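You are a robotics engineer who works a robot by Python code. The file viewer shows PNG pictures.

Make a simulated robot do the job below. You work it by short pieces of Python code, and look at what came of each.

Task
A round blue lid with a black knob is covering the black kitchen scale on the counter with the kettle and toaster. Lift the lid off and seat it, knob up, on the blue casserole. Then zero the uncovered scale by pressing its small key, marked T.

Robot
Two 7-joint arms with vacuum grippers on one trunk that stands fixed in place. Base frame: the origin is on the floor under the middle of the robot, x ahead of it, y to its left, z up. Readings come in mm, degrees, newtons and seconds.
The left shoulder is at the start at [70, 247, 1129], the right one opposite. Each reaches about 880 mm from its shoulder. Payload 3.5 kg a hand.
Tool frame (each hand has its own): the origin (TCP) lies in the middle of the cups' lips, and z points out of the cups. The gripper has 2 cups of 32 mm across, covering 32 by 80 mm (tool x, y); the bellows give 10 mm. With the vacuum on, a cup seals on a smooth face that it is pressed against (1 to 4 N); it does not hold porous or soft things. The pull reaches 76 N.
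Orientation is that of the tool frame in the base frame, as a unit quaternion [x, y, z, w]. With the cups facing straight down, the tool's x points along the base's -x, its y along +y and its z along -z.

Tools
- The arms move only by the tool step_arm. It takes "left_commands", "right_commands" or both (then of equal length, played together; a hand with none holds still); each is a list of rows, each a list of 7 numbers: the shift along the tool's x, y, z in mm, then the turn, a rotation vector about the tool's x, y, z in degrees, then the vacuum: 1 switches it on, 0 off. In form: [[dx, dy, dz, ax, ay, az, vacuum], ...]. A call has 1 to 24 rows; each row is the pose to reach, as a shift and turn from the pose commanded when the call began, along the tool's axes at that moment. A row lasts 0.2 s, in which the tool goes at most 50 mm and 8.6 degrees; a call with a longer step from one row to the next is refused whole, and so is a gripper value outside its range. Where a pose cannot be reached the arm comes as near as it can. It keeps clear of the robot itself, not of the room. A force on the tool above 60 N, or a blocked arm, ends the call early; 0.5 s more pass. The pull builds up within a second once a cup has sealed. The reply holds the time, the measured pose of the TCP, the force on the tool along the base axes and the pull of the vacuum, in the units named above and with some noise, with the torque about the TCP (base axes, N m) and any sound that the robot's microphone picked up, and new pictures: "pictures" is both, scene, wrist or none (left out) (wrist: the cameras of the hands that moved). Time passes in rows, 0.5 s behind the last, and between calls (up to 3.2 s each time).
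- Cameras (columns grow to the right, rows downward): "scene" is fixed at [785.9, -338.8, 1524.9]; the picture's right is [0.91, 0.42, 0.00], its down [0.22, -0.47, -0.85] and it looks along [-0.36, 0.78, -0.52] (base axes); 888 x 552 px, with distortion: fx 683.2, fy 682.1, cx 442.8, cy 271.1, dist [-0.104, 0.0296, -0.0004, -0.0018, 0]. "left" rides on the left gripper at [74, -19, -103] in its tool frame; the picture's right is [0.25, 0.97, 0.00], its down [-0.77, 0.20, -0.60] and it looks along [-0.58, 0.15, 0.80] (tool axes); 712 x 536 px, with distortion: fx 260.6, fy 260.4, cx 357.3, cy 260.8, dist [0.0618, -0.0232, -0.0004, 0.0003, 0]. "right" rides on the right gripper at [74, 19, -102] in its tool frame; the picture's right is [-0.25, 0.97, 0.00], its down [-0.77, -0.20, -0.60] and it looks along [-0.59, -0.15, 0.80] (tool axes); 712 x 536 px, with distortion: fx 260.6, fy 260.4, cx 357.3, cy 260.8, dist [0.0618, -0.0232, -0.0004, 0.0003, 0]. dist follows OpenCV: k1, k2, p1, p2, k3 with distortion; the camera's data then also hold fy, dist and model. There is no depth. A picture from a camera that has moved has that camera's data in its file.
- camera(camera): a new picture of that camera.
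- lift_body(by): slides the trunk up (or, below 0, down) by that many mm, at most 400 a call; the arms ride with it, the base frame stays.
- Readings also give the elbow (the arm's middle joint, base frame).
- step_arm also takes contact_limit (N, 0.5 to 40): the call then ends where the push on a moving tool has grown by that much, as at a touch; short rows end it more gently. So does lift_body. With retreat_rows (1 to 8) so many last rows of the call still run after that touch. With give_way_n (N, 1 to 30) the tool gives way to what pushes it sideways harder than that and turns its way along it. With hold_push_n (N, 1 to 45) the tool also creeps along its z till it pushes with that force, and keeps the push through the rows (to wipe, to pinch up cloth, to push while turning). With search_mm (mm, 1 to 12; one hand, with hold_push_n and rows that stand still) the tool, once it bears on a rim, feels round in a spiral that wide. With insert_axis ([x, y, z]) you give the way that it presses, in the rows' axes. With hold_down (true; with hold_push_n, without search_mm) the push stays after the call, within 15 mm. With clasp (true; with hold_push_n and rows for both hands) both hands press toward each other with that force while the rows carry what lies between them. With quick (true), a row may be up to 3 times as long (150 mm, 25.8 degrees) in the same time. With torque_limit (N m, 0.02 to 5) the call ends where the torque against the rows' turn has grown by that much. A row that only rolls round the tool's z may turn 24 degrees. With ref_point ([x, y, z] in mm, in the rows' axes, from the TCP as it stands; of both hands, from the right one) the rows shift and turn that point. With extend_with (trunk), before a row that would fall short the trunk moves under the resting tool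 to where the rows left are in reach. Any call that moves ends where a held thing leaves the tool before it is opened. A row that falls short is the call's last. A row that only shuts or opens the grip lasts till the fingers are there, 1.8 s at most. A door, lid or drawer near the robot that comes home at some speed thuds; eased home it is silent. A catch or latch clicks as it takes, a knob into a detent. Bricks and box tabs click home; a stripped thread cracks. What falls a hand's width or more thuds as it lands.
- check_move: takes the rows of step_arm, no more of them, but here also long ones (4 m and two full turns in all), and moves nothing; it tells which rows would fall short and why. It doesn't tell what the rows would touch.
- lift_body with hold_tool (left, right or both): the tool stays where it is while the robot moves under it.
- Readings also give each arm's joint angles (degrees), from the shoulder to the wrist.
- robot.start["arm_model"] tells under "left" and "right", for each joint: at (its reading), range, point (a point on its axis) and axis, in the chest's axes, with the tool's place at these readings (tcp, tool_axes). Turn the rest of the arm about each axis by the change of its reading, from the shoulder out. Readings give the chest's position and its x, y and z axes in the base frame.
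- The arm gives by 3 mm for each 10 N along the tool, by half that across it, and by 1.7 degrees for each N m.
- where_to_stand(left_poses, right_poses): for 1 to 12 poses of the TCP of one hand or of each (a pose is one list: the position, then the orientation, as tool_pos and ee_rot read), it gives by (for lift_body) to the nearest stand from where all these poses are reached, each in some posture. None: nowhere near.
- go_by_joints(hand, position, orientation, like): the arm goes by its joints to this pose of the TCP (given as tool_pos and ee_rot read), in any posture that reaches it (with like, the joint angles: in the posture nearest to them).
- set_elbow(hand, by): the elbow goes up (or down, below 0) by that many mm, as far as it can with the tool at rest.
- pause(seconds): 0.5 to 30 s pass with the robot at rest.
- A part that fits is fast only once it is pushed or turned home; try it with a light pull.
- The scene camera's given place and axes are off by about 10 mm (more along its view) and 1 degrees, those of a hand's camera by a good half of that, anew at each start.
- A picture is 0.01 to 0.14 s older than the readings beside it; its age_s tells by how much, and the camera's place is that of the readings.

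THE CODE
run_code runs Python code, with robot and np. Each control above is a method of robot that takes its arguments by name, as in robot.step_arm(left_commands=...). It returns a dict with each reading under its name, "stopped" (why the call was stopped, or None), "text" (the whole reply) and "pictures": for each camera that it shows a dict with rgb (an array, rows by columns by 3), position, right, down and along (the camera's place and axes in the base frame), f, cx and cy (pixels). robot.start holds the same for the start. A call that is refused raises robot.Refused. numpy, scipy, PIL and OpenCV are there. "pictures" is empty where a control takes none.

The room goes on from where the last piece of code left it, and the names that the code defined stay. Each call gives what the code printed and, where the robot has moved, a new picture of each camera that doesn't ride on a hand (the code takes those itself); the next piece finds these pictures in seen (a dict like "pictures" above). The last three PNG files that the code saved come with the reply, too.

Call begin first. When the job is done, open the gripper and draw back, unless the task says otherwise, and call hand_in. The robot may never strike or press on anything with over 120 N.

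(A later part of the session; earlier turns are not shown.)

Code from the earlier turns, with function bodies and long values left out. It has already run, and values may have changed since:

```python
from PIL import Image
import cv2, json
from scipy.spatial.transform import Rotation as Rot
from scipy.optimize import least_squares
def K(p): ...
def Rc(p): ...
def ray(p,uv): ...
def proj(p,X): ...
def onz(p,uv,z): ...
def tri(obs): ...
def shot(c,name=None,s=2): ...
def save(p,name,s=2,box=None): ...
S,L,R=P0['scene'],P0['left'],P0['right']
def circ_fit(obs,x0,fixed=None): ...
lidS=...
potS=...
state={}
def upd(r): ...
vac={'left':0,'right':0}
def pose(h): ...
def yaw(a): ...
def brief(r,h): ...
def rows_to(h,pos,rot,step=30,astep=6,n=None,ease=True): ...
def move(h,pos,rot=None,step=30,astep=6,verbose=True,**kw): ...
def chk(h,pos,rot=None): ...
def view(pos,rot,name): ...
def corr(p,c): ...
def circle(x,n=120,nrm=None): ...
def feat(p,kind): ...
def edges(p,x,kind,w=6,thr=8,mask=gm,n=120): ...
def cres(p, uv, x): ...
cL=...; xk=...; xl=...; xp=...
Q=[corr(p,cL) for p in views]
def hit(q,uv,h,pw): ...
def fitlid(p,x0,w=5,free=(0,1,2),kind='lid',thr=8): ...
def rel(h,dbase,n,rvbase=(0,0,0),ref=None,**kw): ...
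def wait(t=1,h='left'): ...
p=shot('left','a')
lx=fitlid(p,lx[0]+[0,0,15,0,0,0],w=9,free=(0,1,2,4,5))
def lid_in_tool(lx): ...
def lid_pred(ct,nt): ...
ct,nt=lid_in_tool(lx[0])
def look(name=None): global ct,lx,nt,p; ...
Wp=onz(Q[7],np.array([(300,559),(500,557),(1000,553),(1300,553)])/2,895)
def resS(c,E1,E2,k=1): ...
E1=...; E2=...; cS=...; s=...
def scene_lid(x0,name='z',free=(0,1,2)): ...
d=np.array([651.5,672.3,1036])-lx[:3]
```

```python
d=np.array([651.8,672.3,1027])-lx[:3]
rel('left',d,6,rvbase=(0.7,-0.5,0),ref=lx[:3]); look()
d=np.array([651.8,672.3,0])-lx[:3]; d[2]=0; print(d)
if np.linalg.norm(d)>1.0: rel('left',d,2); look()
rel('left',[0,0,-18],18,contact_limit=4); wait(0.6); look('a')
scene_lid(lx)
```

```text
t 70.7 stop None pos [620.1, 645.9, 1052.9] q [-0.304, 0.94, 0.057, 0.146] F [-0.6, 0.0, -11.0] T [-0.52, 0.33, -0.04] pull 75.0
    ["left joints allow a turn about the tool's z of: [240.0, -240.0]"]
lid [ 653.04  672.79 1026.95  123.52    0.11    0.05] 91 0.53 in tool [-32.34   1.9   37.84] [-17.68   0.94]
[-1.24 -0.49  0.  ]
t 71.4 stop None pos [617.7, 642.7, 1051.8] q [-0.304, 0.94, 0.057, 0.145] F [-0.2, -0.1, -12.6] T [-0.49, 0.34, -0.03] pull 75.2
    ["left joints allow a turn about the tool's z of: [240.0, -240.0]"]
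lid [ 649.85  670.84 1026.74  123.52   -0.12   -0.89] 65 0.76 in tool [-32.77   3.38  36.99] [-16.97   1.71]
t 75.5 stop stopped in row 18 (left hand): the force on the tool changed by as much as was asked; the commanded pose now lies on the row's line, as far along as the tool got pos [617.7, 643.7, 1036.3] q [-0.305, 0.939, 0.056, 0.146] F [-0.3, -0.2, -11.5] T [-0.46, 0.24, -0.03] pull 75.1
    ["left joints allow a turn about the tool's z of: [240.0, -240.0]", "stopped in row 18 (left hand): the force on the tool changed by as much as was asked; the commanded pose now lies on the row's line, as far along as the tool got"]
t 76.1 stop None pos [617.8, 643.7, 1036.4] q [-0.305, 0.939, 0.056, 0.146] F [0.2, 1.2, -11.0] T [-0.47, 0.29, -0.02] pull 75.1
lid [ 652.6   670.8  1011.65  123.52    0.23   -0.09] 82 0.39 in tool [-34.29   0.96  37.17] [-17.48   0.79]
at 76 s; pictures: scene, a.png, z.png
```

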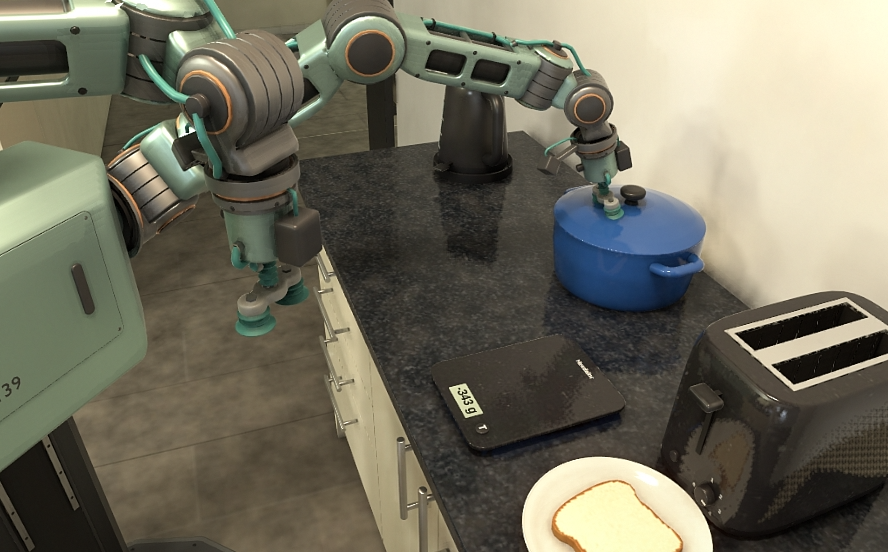

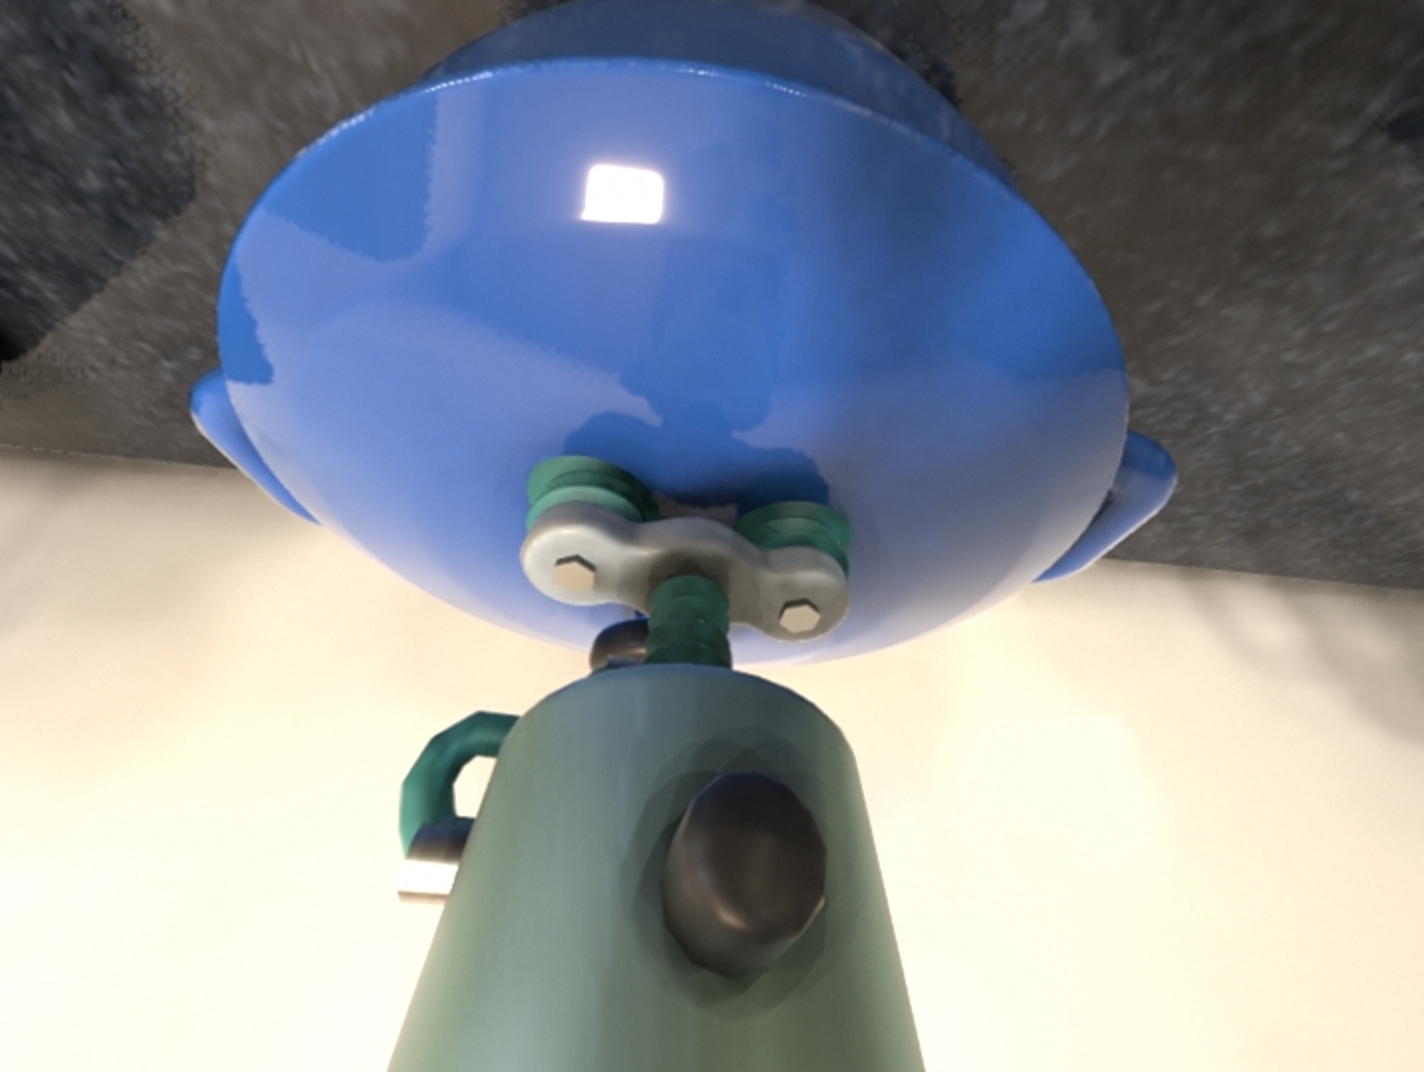

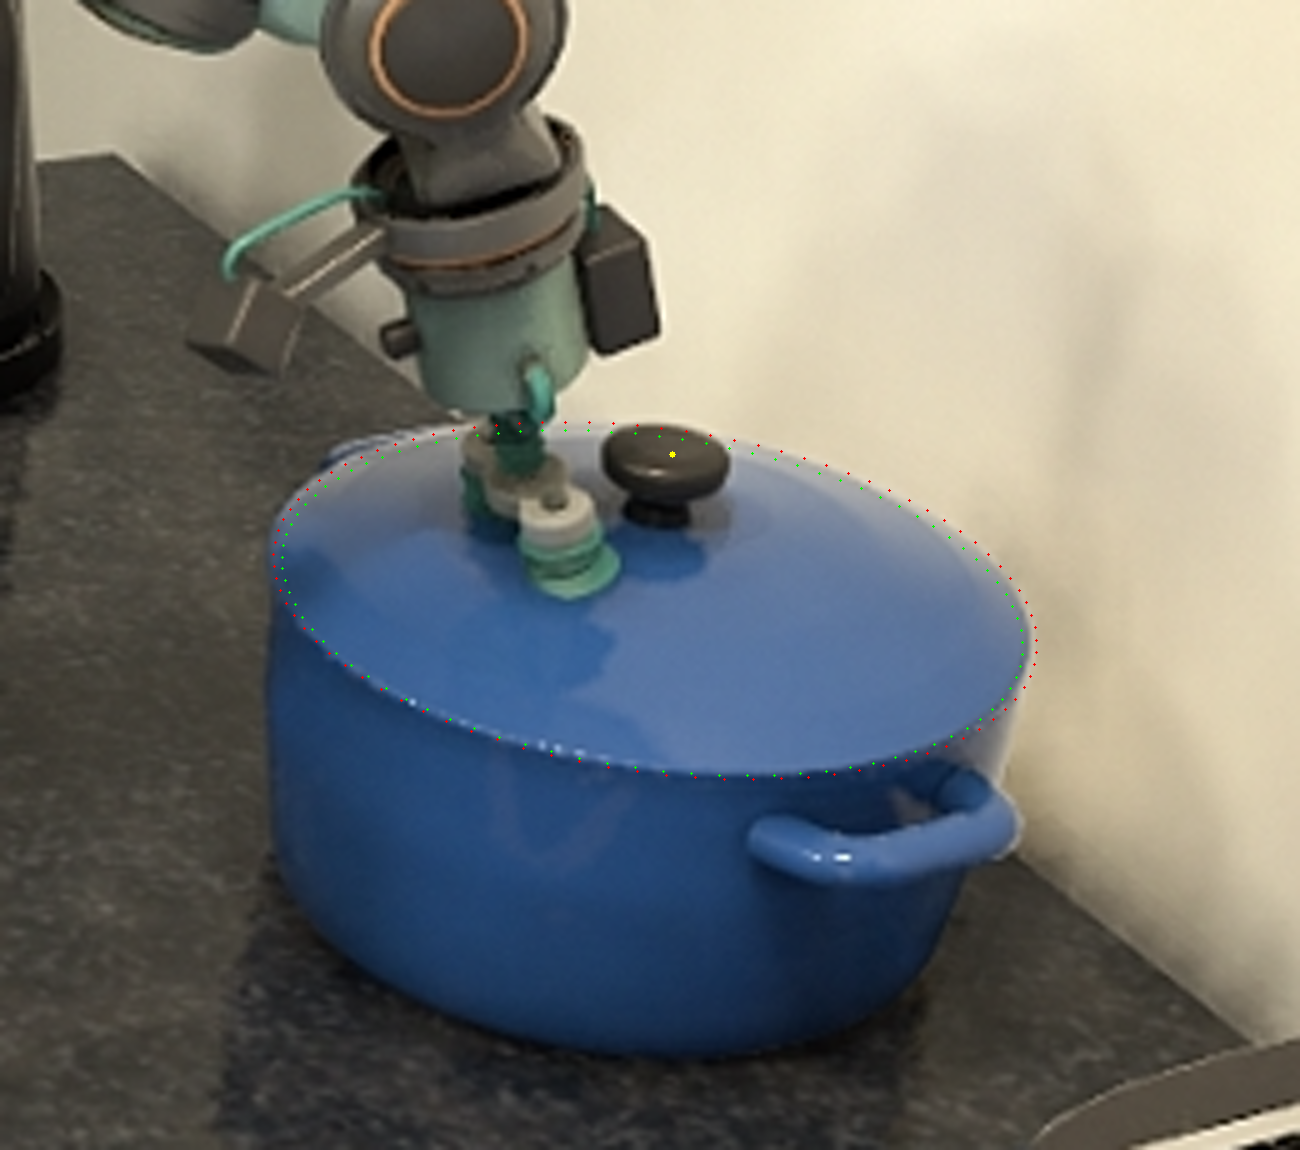

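```python
rel('left',[0,0,-3],4); wait(0.6); look()
rel('left',[0,0,-3],4); wait(0.6); look('a')
scene_lid(lx)
```

```text
t 77.3 stop None pos [617.7, 643.5, 1035.9] q [-0.305, 0.939, 0.057, 0.147] F [1.9, 1.3, -4.3] T [-0.49, 0.27, -0.02] pull 75.6
    ["left joints allow a turn about the tool's z of: [240.0, -240.0]"]
t 77.9 stop None pos [617.4, 643.3, 1035.9] q [-0.305, 0.939, 0.057, 0.147] F [2.3, 1.1, -4.0] T [-0.48, 0.24, 0.0] pull 74.8
lid [ 651.61  670.92 1012.04  123.52    0.12   -0.09] 69 0.34 in tool [-34.3    1.71  36.37] [-17.68   0.95]
t 78.8 stop None pos [618.3, 643.6, 1037.2] q [-0.305, 0.939, 0.057, 0.148] F [2.0, 3.2, 2.0] T [-0.47, 0.28, 0.04] pull 75.4
    ["left joints allow a turn about the tool's z of: [240.0, -240.0]"]
t 79.4 stop None pos [618.3, 643.6, 1037.1] q [-0.305, 0.939, 0.057, 0.148] F [1.7, 1.3, 1.3] T [-0.44, 0.27, 0.02] pull 76.0
lid [ 651.21  670.63 1012.23  123.52    0.24   -0.02] 71 0.38 in tool [-32.59   2.    36.96] [-17.77   0.78]
at 79 s; pictures: scene, a.png, z.png
```

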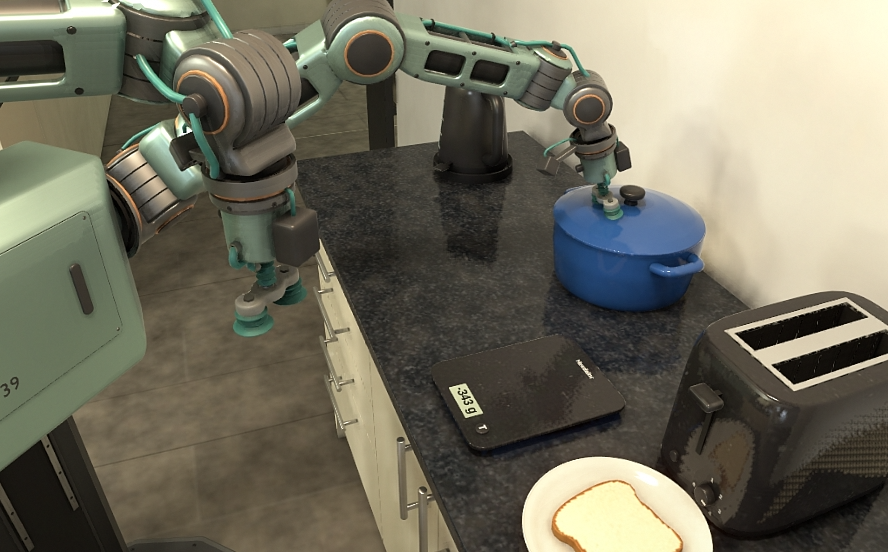

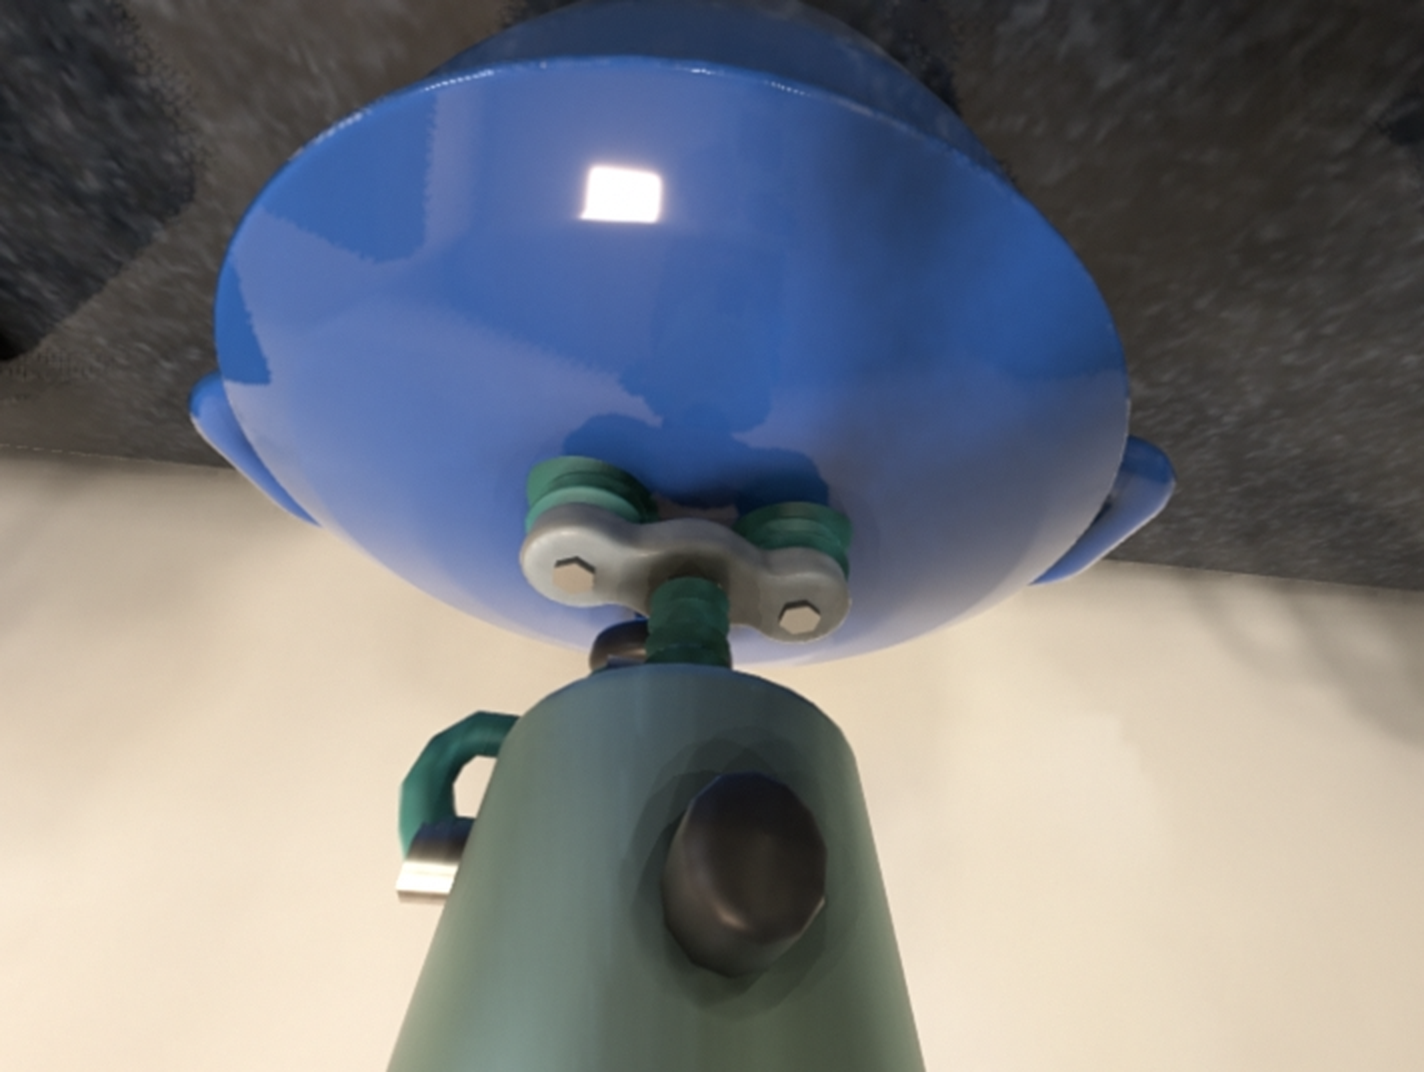

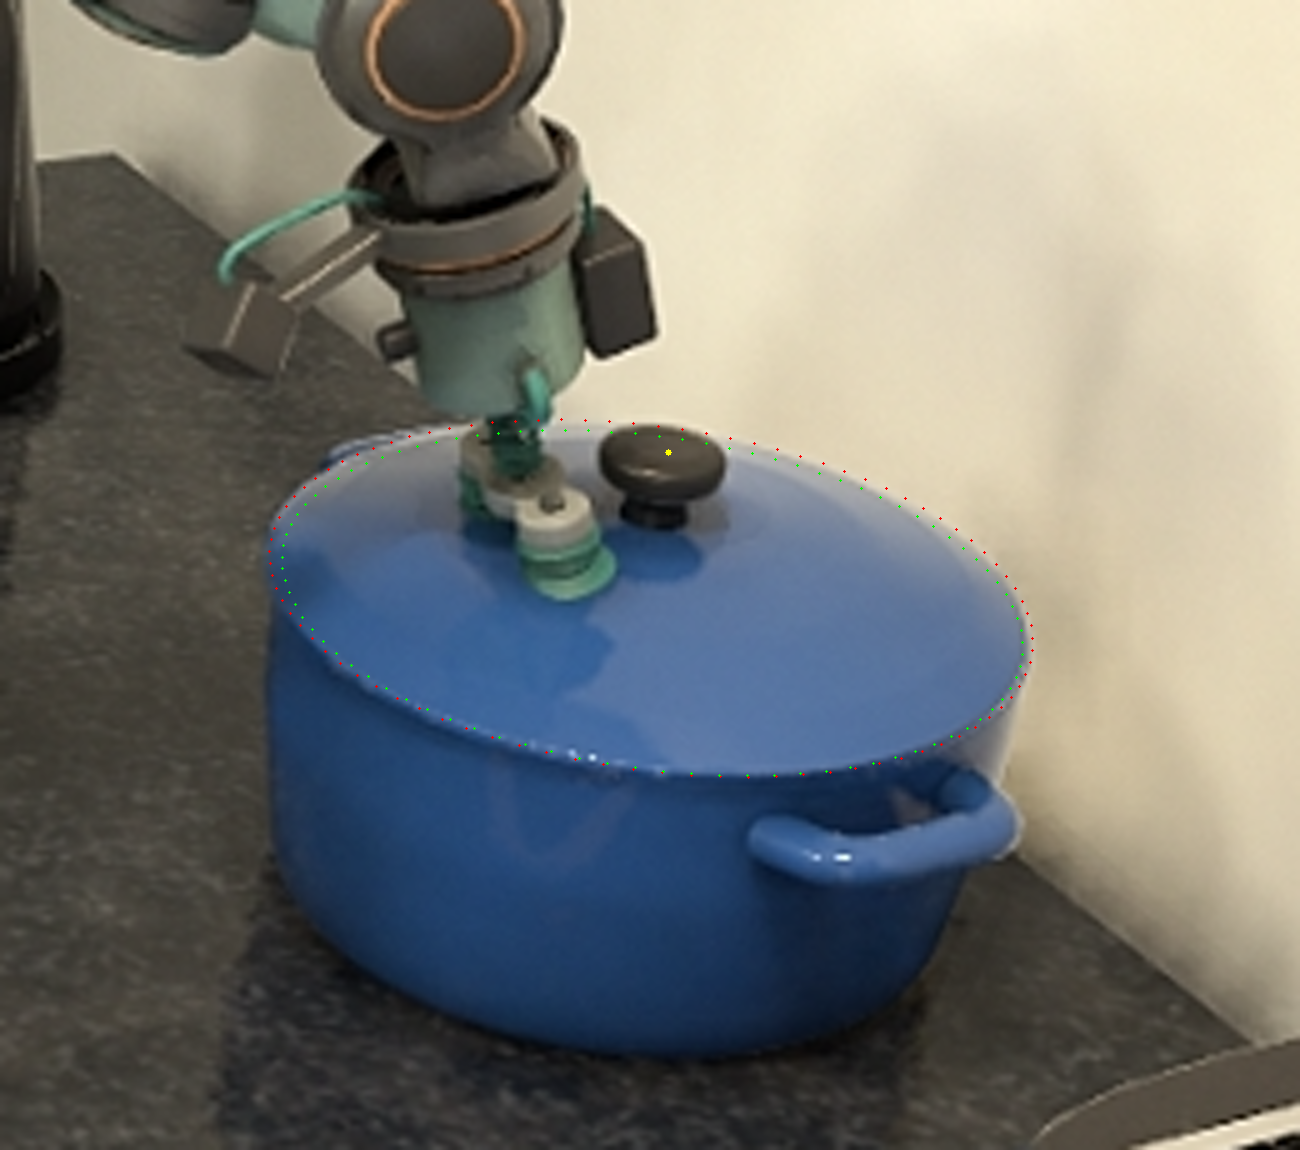

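```python
vac['left']=0
r=upd(robot.step_arm(left_commands=[[0,0,0,0,0,0,0]]*6)); brief(r,'left')
wait(0.6)
rel('left',[-3,-2,20],8)
rel('left',[-15,-12,60],6)
move('left',[590,610,1160],yaw(110)); wait(0.5)
p=shot('left','a'); print(fitlid(p,[651.9,671.3,1012,123.52,0,0],free=(0,1,2,4,5)))
scene_lid(np.array([651.9,671.3,1011.5,123.52,0,0]))
```

```text
t 81.0 stop None pos [616.7, 644.0, 1034.0] q [-0.304, 0.939, 0.058, 0.148] F [-0.3, 0.3, 2.4] T [-0.01, 0.0, 0.02] pull 0.0
    ["left joints allow a turn about the tool's z of: [240.0, -240.0]"]
t 81.6 stop None pos [616.7, 644.0, 1034.0] q [-0.304, 0.939, 0.058, 0.148] F [0.5, 0.6, 1.2] T [-0.02, -0.01, 0.04] pull 0.0
t 84.3 stop None pos [615.0, 643.2, 1050.0] q [-0.304, 0.939, 0.058, 0.148] F [-0.7, -0.6, -0.2] T [0.0, 0.01, 0.0] pull 0.0
    ["left joints allow a turn about the tool's z of: [240.0, -240.0]"]
t 86.0 stop None pos [600.3, 629.3, 1109.5] q [-0.304, 0.939, 0.058, 0.148] F [-0.6, -0.5, -0.1] T [-0.02, -0.02, -0.03] pull 0.1
    ["left joints allow a turn about the tool's z of: [230.0, -230.0]"]
t 89.1 stop None pos [590.7, 609.5, 1161.9] q [0.819, -0.574, 0.0, 0.001] F [0.8, -0.4, 0.2] T [-0.02, 0.02, -0.01] pull 0.1
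    ["left joints allow a turn about the tool's z of: [110.0, -140.0]"]
t 89.6 stop None pos [590.6, 609.7, 1161.8] q [0.818, -0.575, 0.0, 0.001] F [0.5, 0.2, 0.2] T [0.02, 0.0, -0.01] pull 0.1
(array([ 649.65,  670.29, 1009.66,  123.52,    0.24,    0.11]), 127, 0.10377067564691572)
at 90 s; pictures: scene, a.png, z.png
```

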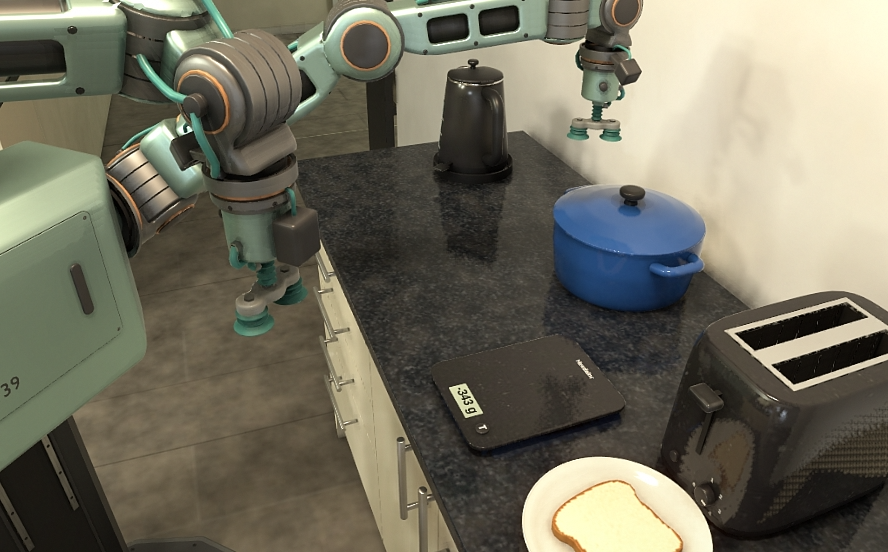

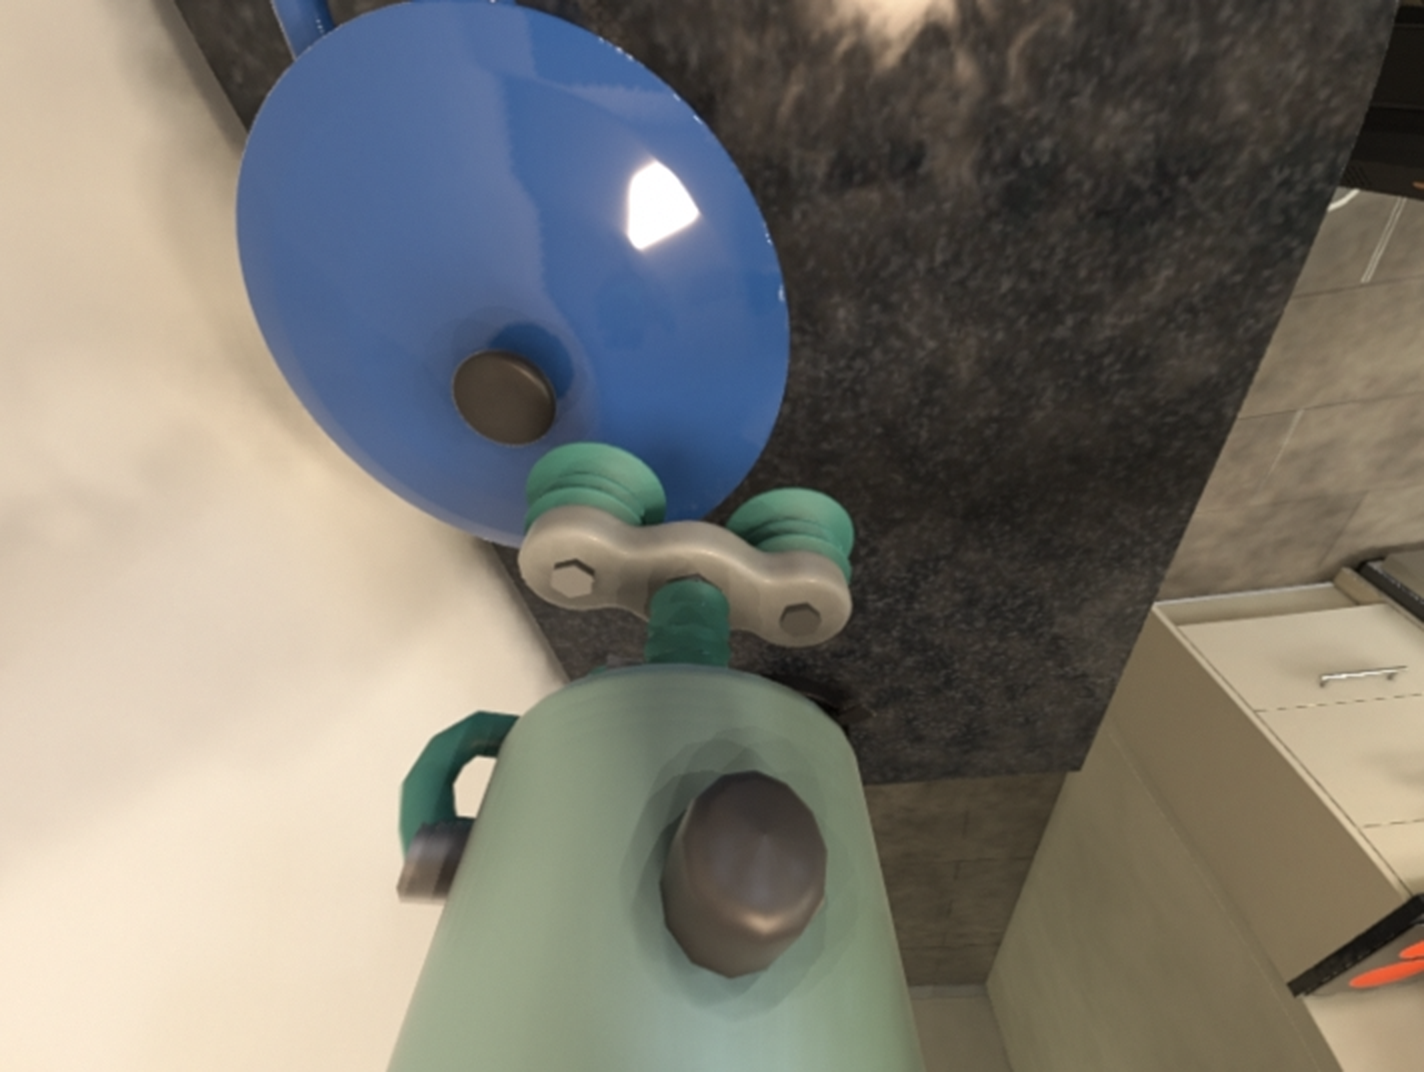

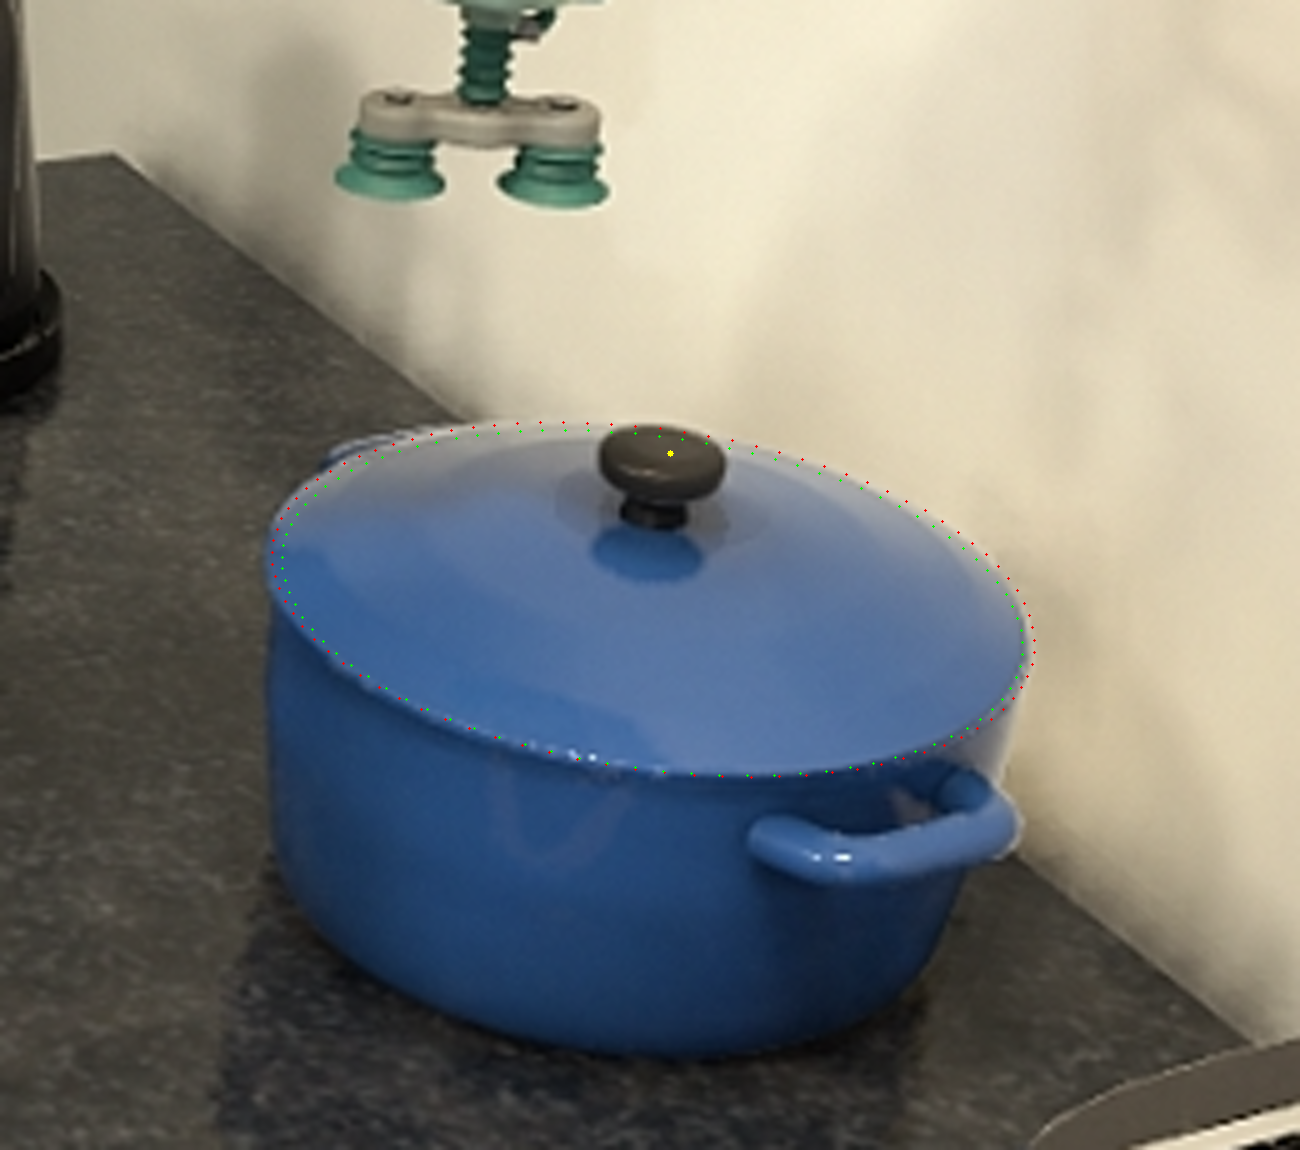

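```python
qS=corr(shot('scene'),cS)
for z in (905,915,925): print(onz(qS,(482,429),z))
W=[]
move('left',[570,400,1120],yaw(45))
move('left',[540,250,1020],yaw(45)); wait(0.5); W.append(shot('left','w0'))
move('left',[570,260,1000],yaw(0)); wait(0.5); W.append(shot('left','w1'))
save(shot('scene'),'z',5,(410,310,650,470))
```

```text
[[577.88 224.93 905.  ]]
[[581.26 215.66 915.  ]]
[[584.65 206.39 925.  ]]
t 92.3 stop None pos [570.3, 400.6, 1118.3] q [-0.382, 0.924, 0.002, 0.002] F [0.9, -0.4, -0.5] T [-0.01, 0.04, 0.01] pull 0.1
    ["left joints allow a turn about the tool's z of: [250.0, -190.0]"]
t 94.3 stop None pos [538.9, 250.5, 1019.4] q [-0.382, 0.924, 0.0, -0.001] F [-0.3, -0.6, 0.1] T [0.01, 0.0, 0.01] pull 0.1
    ["left joints allow a turn about the tool's z of: [140.0, -150.0]"]
t 94.8 stop None pos [539.0, 250.5, 1019.2] q [-0.382, 0.924, 0.0, -0.001] F [0.5, -0.2, 0.1] T [0.02, -0.01, 0.01] pull 0.0
t 96.9 stop None pos [571.4, 258.8, 1001.8] q [-0.004, 1.0, 0.0, -0.002] F [0.2, 0.1, -1.0] T [0.03, 0.01, 0.02] pull 0.1
    ["left joints allow a turn about the tool's z of: [120.0, -200.0]"]
t 97.4 stop None pos [571.4, 258.9, 1001.8] q [-0.005, 1.0, 0.0, -0.002] F [-0.3, -0.8, 0.0] T [0.01, -0.01, 0.02] pull 0.2
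at 97 s; pictures: scene, w0.png, w1.png, z.png
```

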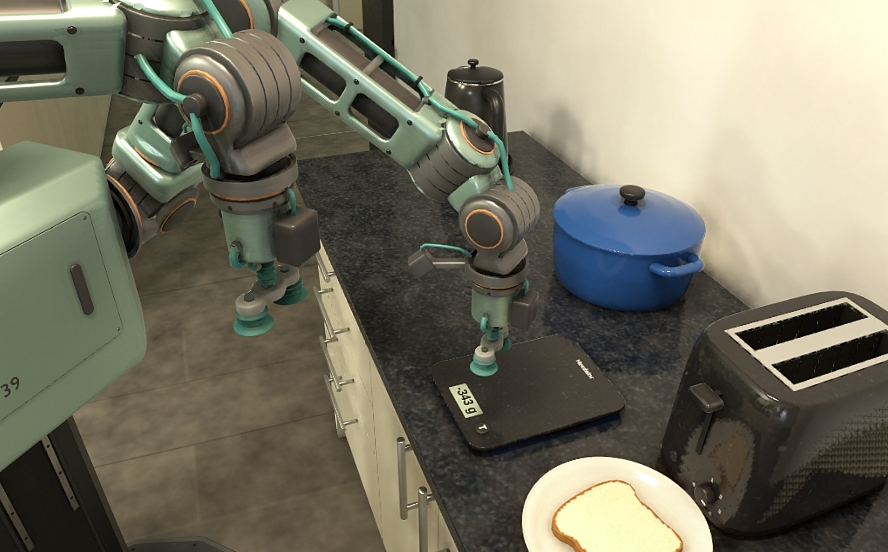

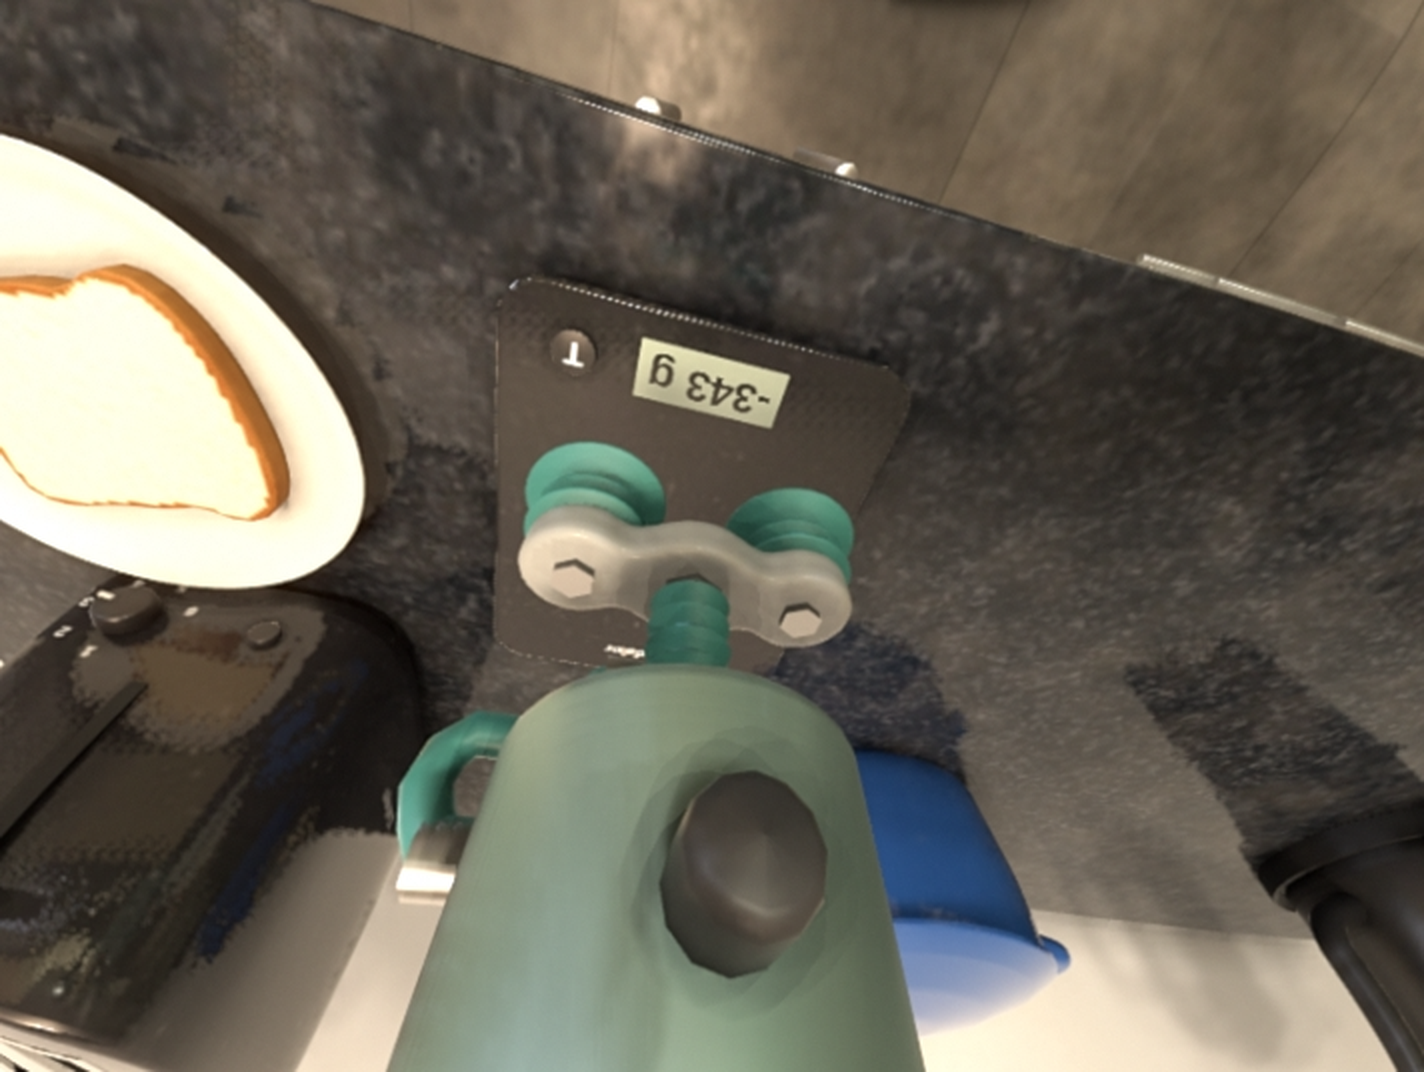

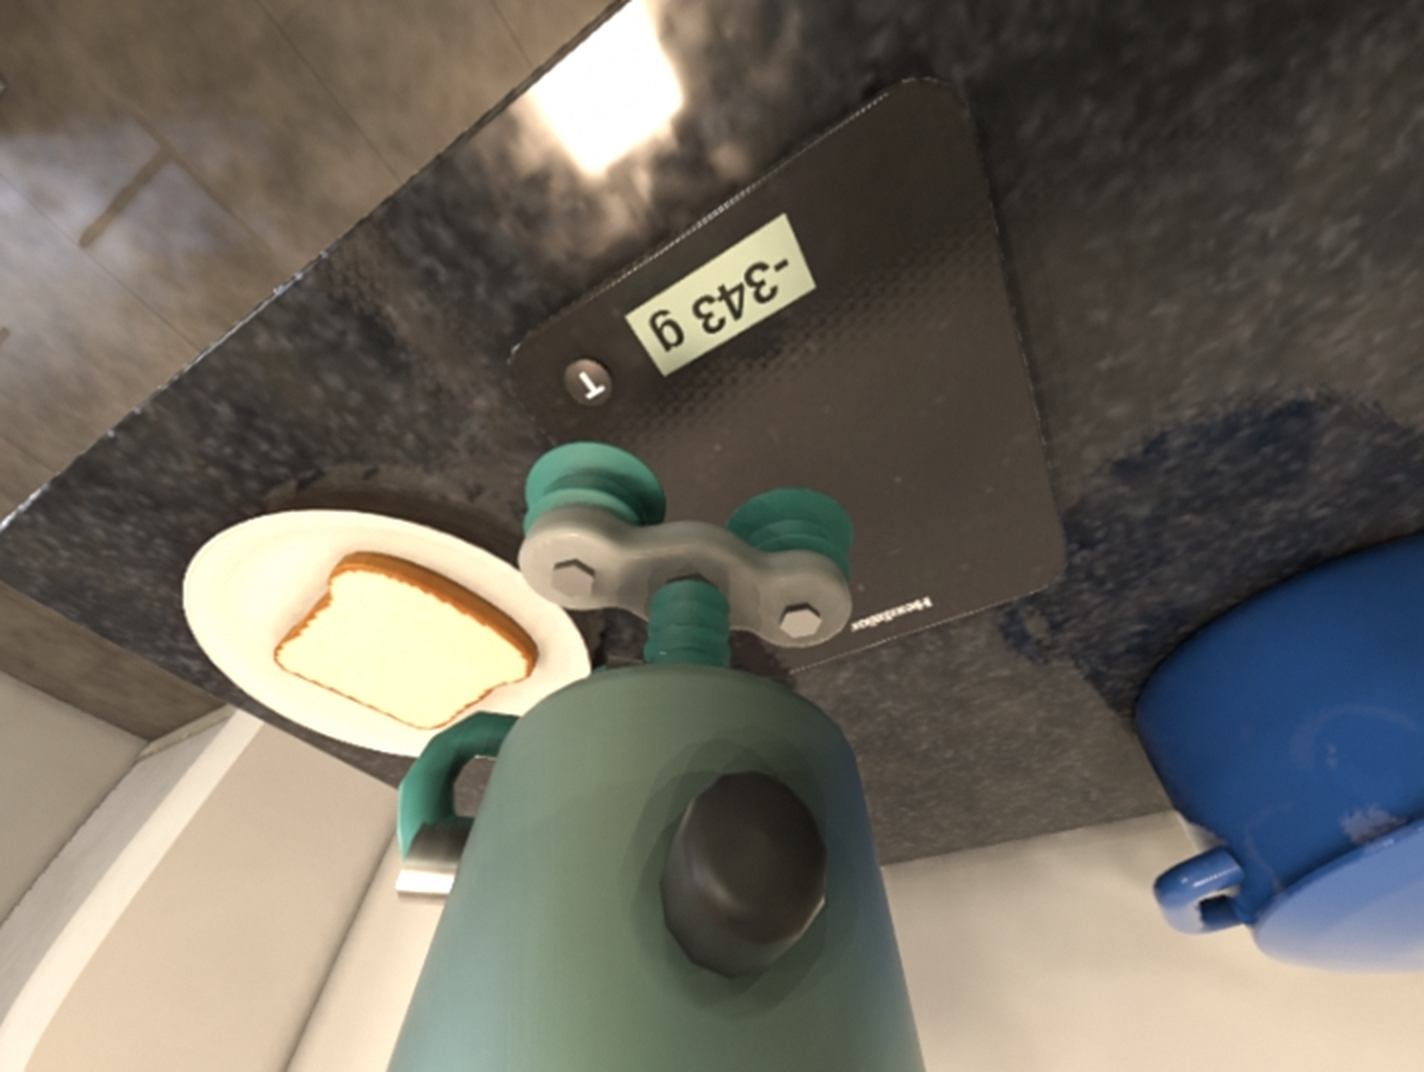

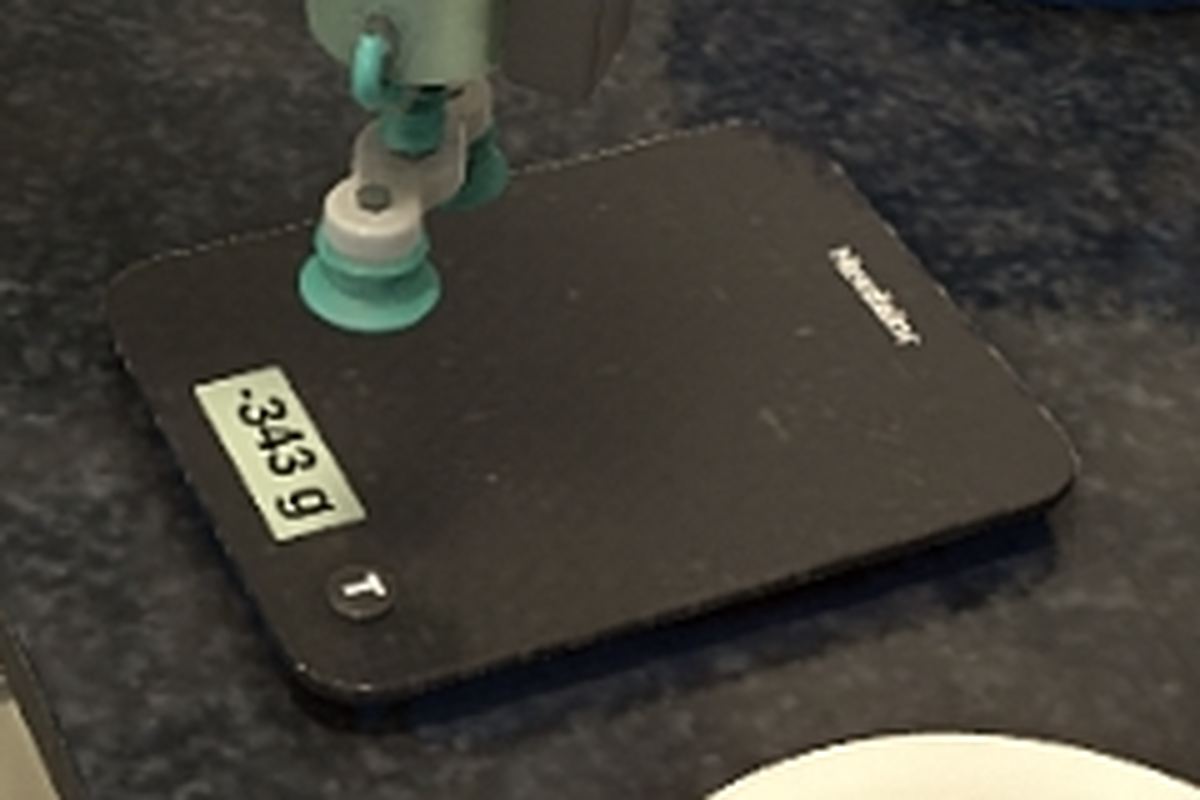

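```python
w0,w1=corr(W[0],cL),corr(W[1],cL)
def f2(a): return (np.array(a)+.5)/2-.5
def fs(a): return (np.array(a)+.5)/5-.5+[410,310]
key,e=tri([(w0,f2((574,352))),(w1,f2((589,383))),(qS,fs((362,591)))]); print('key',key,e)
print(tri([(w0,f2((574,352))),(w1,f2((589,383)))]))
for a,b,c in [((641,337),(625,315),(279,542)),((790,375),(786,213),(194,385)),((772,429),(816,287),(279,366)),((633,395),(665,376),(367,518))]:
    print(tri([(w0,f2(a)),(w1,f2(b)),(qS,fs(c))]))
print(onz(w1,f2([(564,383),(613,383),(589,358),(589,407)]),key[2]))
print('corners',onz(w1,f2([(512,355),(925,80),(1062,575)]),key[2]-1), onz(w0,f2([(515,283),(900,380),(497,640)]),key[2]-1))
save(W[0],'z',10,(240,130,340,210)); save(W[1],'z2',10,(240,150,340,230))
```

```text
key [580.1  218.88 914.2 ] [array([-1. , -1.2]), array([1.1, 0.1]), array([ 0.1, -0.3])]
(array([577.36, 218.95, 920.61]), [array([ 0.1, -0.1]), array([-0. ,  0.1])])
(array([553.75, 227.79, 911.94]), [array([-0.3, -1.6]), array([1. , 1.1]), array([ 0. , -0.3])])
(array([510.02, 271.22, 912.66]), [array([-0.7, -0.9]), array([1. , 0.4]), array([-0.1, -0.2])])
(array([527.27, 288.78, 912.28]), [array([-1. , -1.6]), array([1.6, 0.4]), array([ 0.1, -0.5])])
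(array([570.85, 245.57, 912.03]), [array([-0.6, -1.5]), array([0.9, 0.2]), array([ 0.3, -0.4])])
[[582.78 209.12 914.2 ]
 [577.84 226.67 914.2 ]
 [570.81 216.98 914.2 ]
 [589.9  219.18 914.2 ]]
corners [[577.71 190.05 913.2 ]
 [471.73 296.13 913.2 ]
 [618.24 449.51 913.2 ]] [[582.78 189.87 913.2 ]
 [471.94 296.79 913.2 ]
 [732.08 333.09 913.2 ]]
at 97 s; pictures: z.png, z2.png
```

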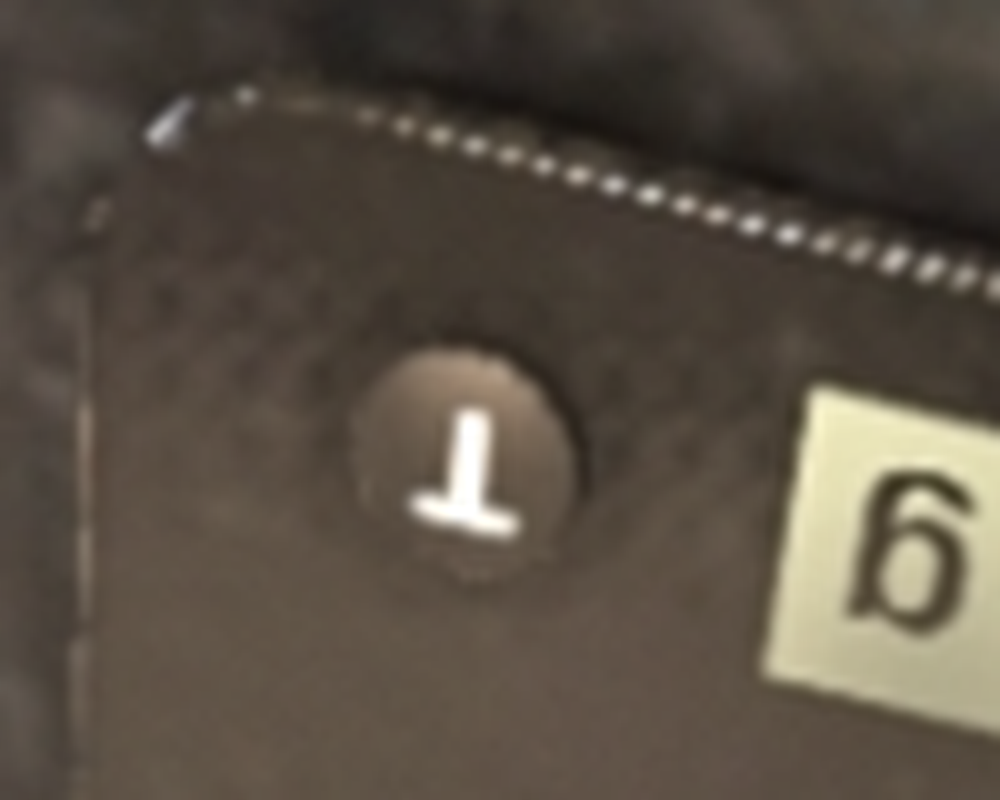

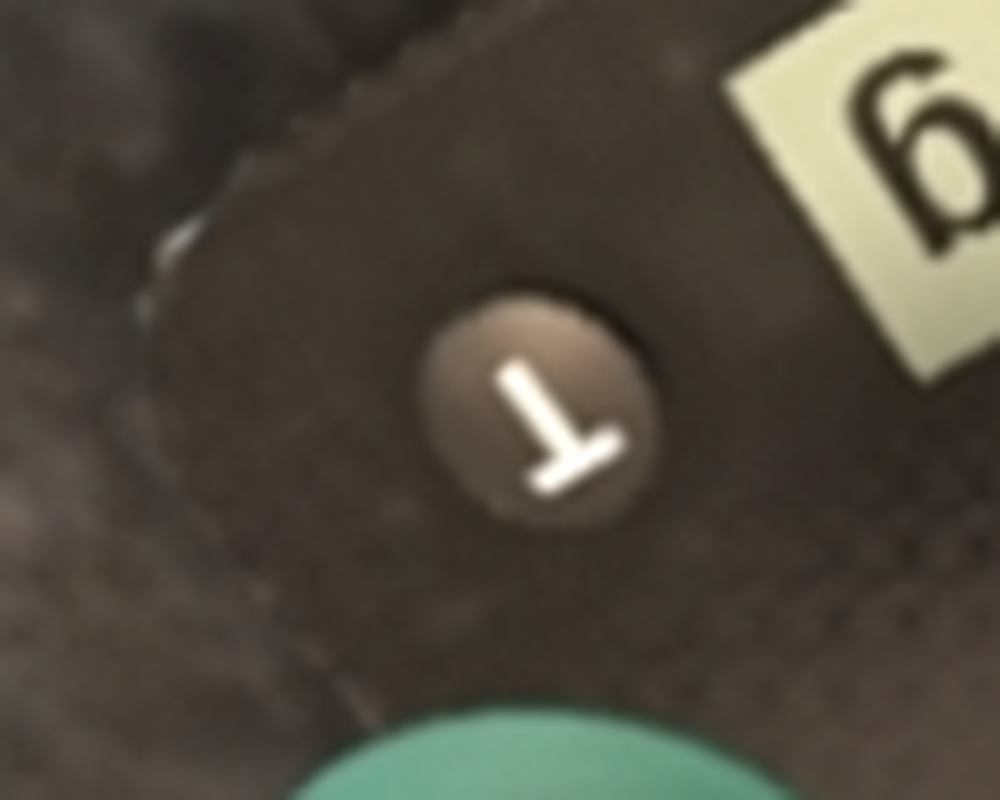

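```python
Rk=Rot.from_euler('y',-25,degrees=True)*yaw(45)
zk=Rk.apply([0,0,1]); e=Rk.inv().apply([0,0,-1]); e[2]=0; e/=np.linalg.norm(e)
cpt=np.array([0,24,0])+16*e; print(zk,e,cpt)
key=np.array([580.0,218.9,914.5])
Tk=key-Rk.apply(cpt); print(Tk)
chk('left',Tk-60*zk,Rk); chk('left',Tk+10*zk,Rk)
move('left',Tk-70*zk,Rk,step=15,astep=5)
move('left',Tk-25*zk,Rk,step=10); wait(0.6)
def kview():
    r=upd(robot.camera(camera='left')); p=r['pictures']['left']; q=corr(p,cL); p0,R0=pose('left')
    ps=shot('scene'); qs=corr(ps,cS)
    t=np.linspace(0,2*np.pi,40,endpoint=False)
    lips=np.vstack([p0+R0.apply(np.c_[16*np.cos(t),s+16*np.sin(t),0*t]) for s in (-24,24)])
    c=p0+R0.apply(cpt); print('contact pt',c,'line hits key height at',c+R0.apply([0,0,1])*(key[2]-c[2])/R0.apply([0,0,1])[2])
    for name,pp,qq,box,s in (('a',p,q,(240,150,500,340),5),('z',ps,qs,(420,340,560,460),8)):
        im=cv2.resize(pp['rgb'][box[1]:box[3],box[0]:box[2]],None,fx=s,fy=s,interpolation=cv2.INTER_CUBIC)
        for X,col,rr in ((lips,(255,255,0),1),(circle(np.r_[key,9],24),(255,0,0),1),(c[None],(255,0,255),3)):
            for a in proj(qq,X): cv2.circle(im,tuple(((a+.5-box[:2])*s).astype(int)),rr,col,-1)
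        Image.fromarray(im).save(name+'.png')
    return q,qs
q,qs=kview()
```

```text
[ 0.42  0.   -0.91] [0.71 0.71 0.  ] [11.31 35.31  0.  ]
[609.88 201.93 928.43]
every row is in reach
every row is in reach
t 100.0 stop None pos [578.8, 203.2, 992.1] q [-0.372, 0.902, -0.087, 0.202] F [-0.9, 0.4, -0.8] T [0.02, 0.02, 0.0] pull 0.0
    ["left joints allow a turn about the tool's z of: [80.0, -130.0]"]
t 101.4 stop None pos [599.7, 202.0, 951.0] q [-0.371, 0.903, -0.083, 0.202] F [0.0, -0.4, -0.1] T [0.02, -0.01, -0.01] pull 0.0
    ["left joints allow a turn about the tool's z of: [70.0, -130.0]"]
t 102.0 stop None pos [599.6, 201.9, 951.2] q [-0.371, 0.903, -0.083, 0.202] F [-0.2, 0.1, -0.1] T [-0.01, -0.01, -0.01] pull 0.0
contact pt [569.86 219.06 937.19] line hits key height at [580.55 219.06 914.5 ]
at 102 s; pictures: scene, a.png, z.png
```

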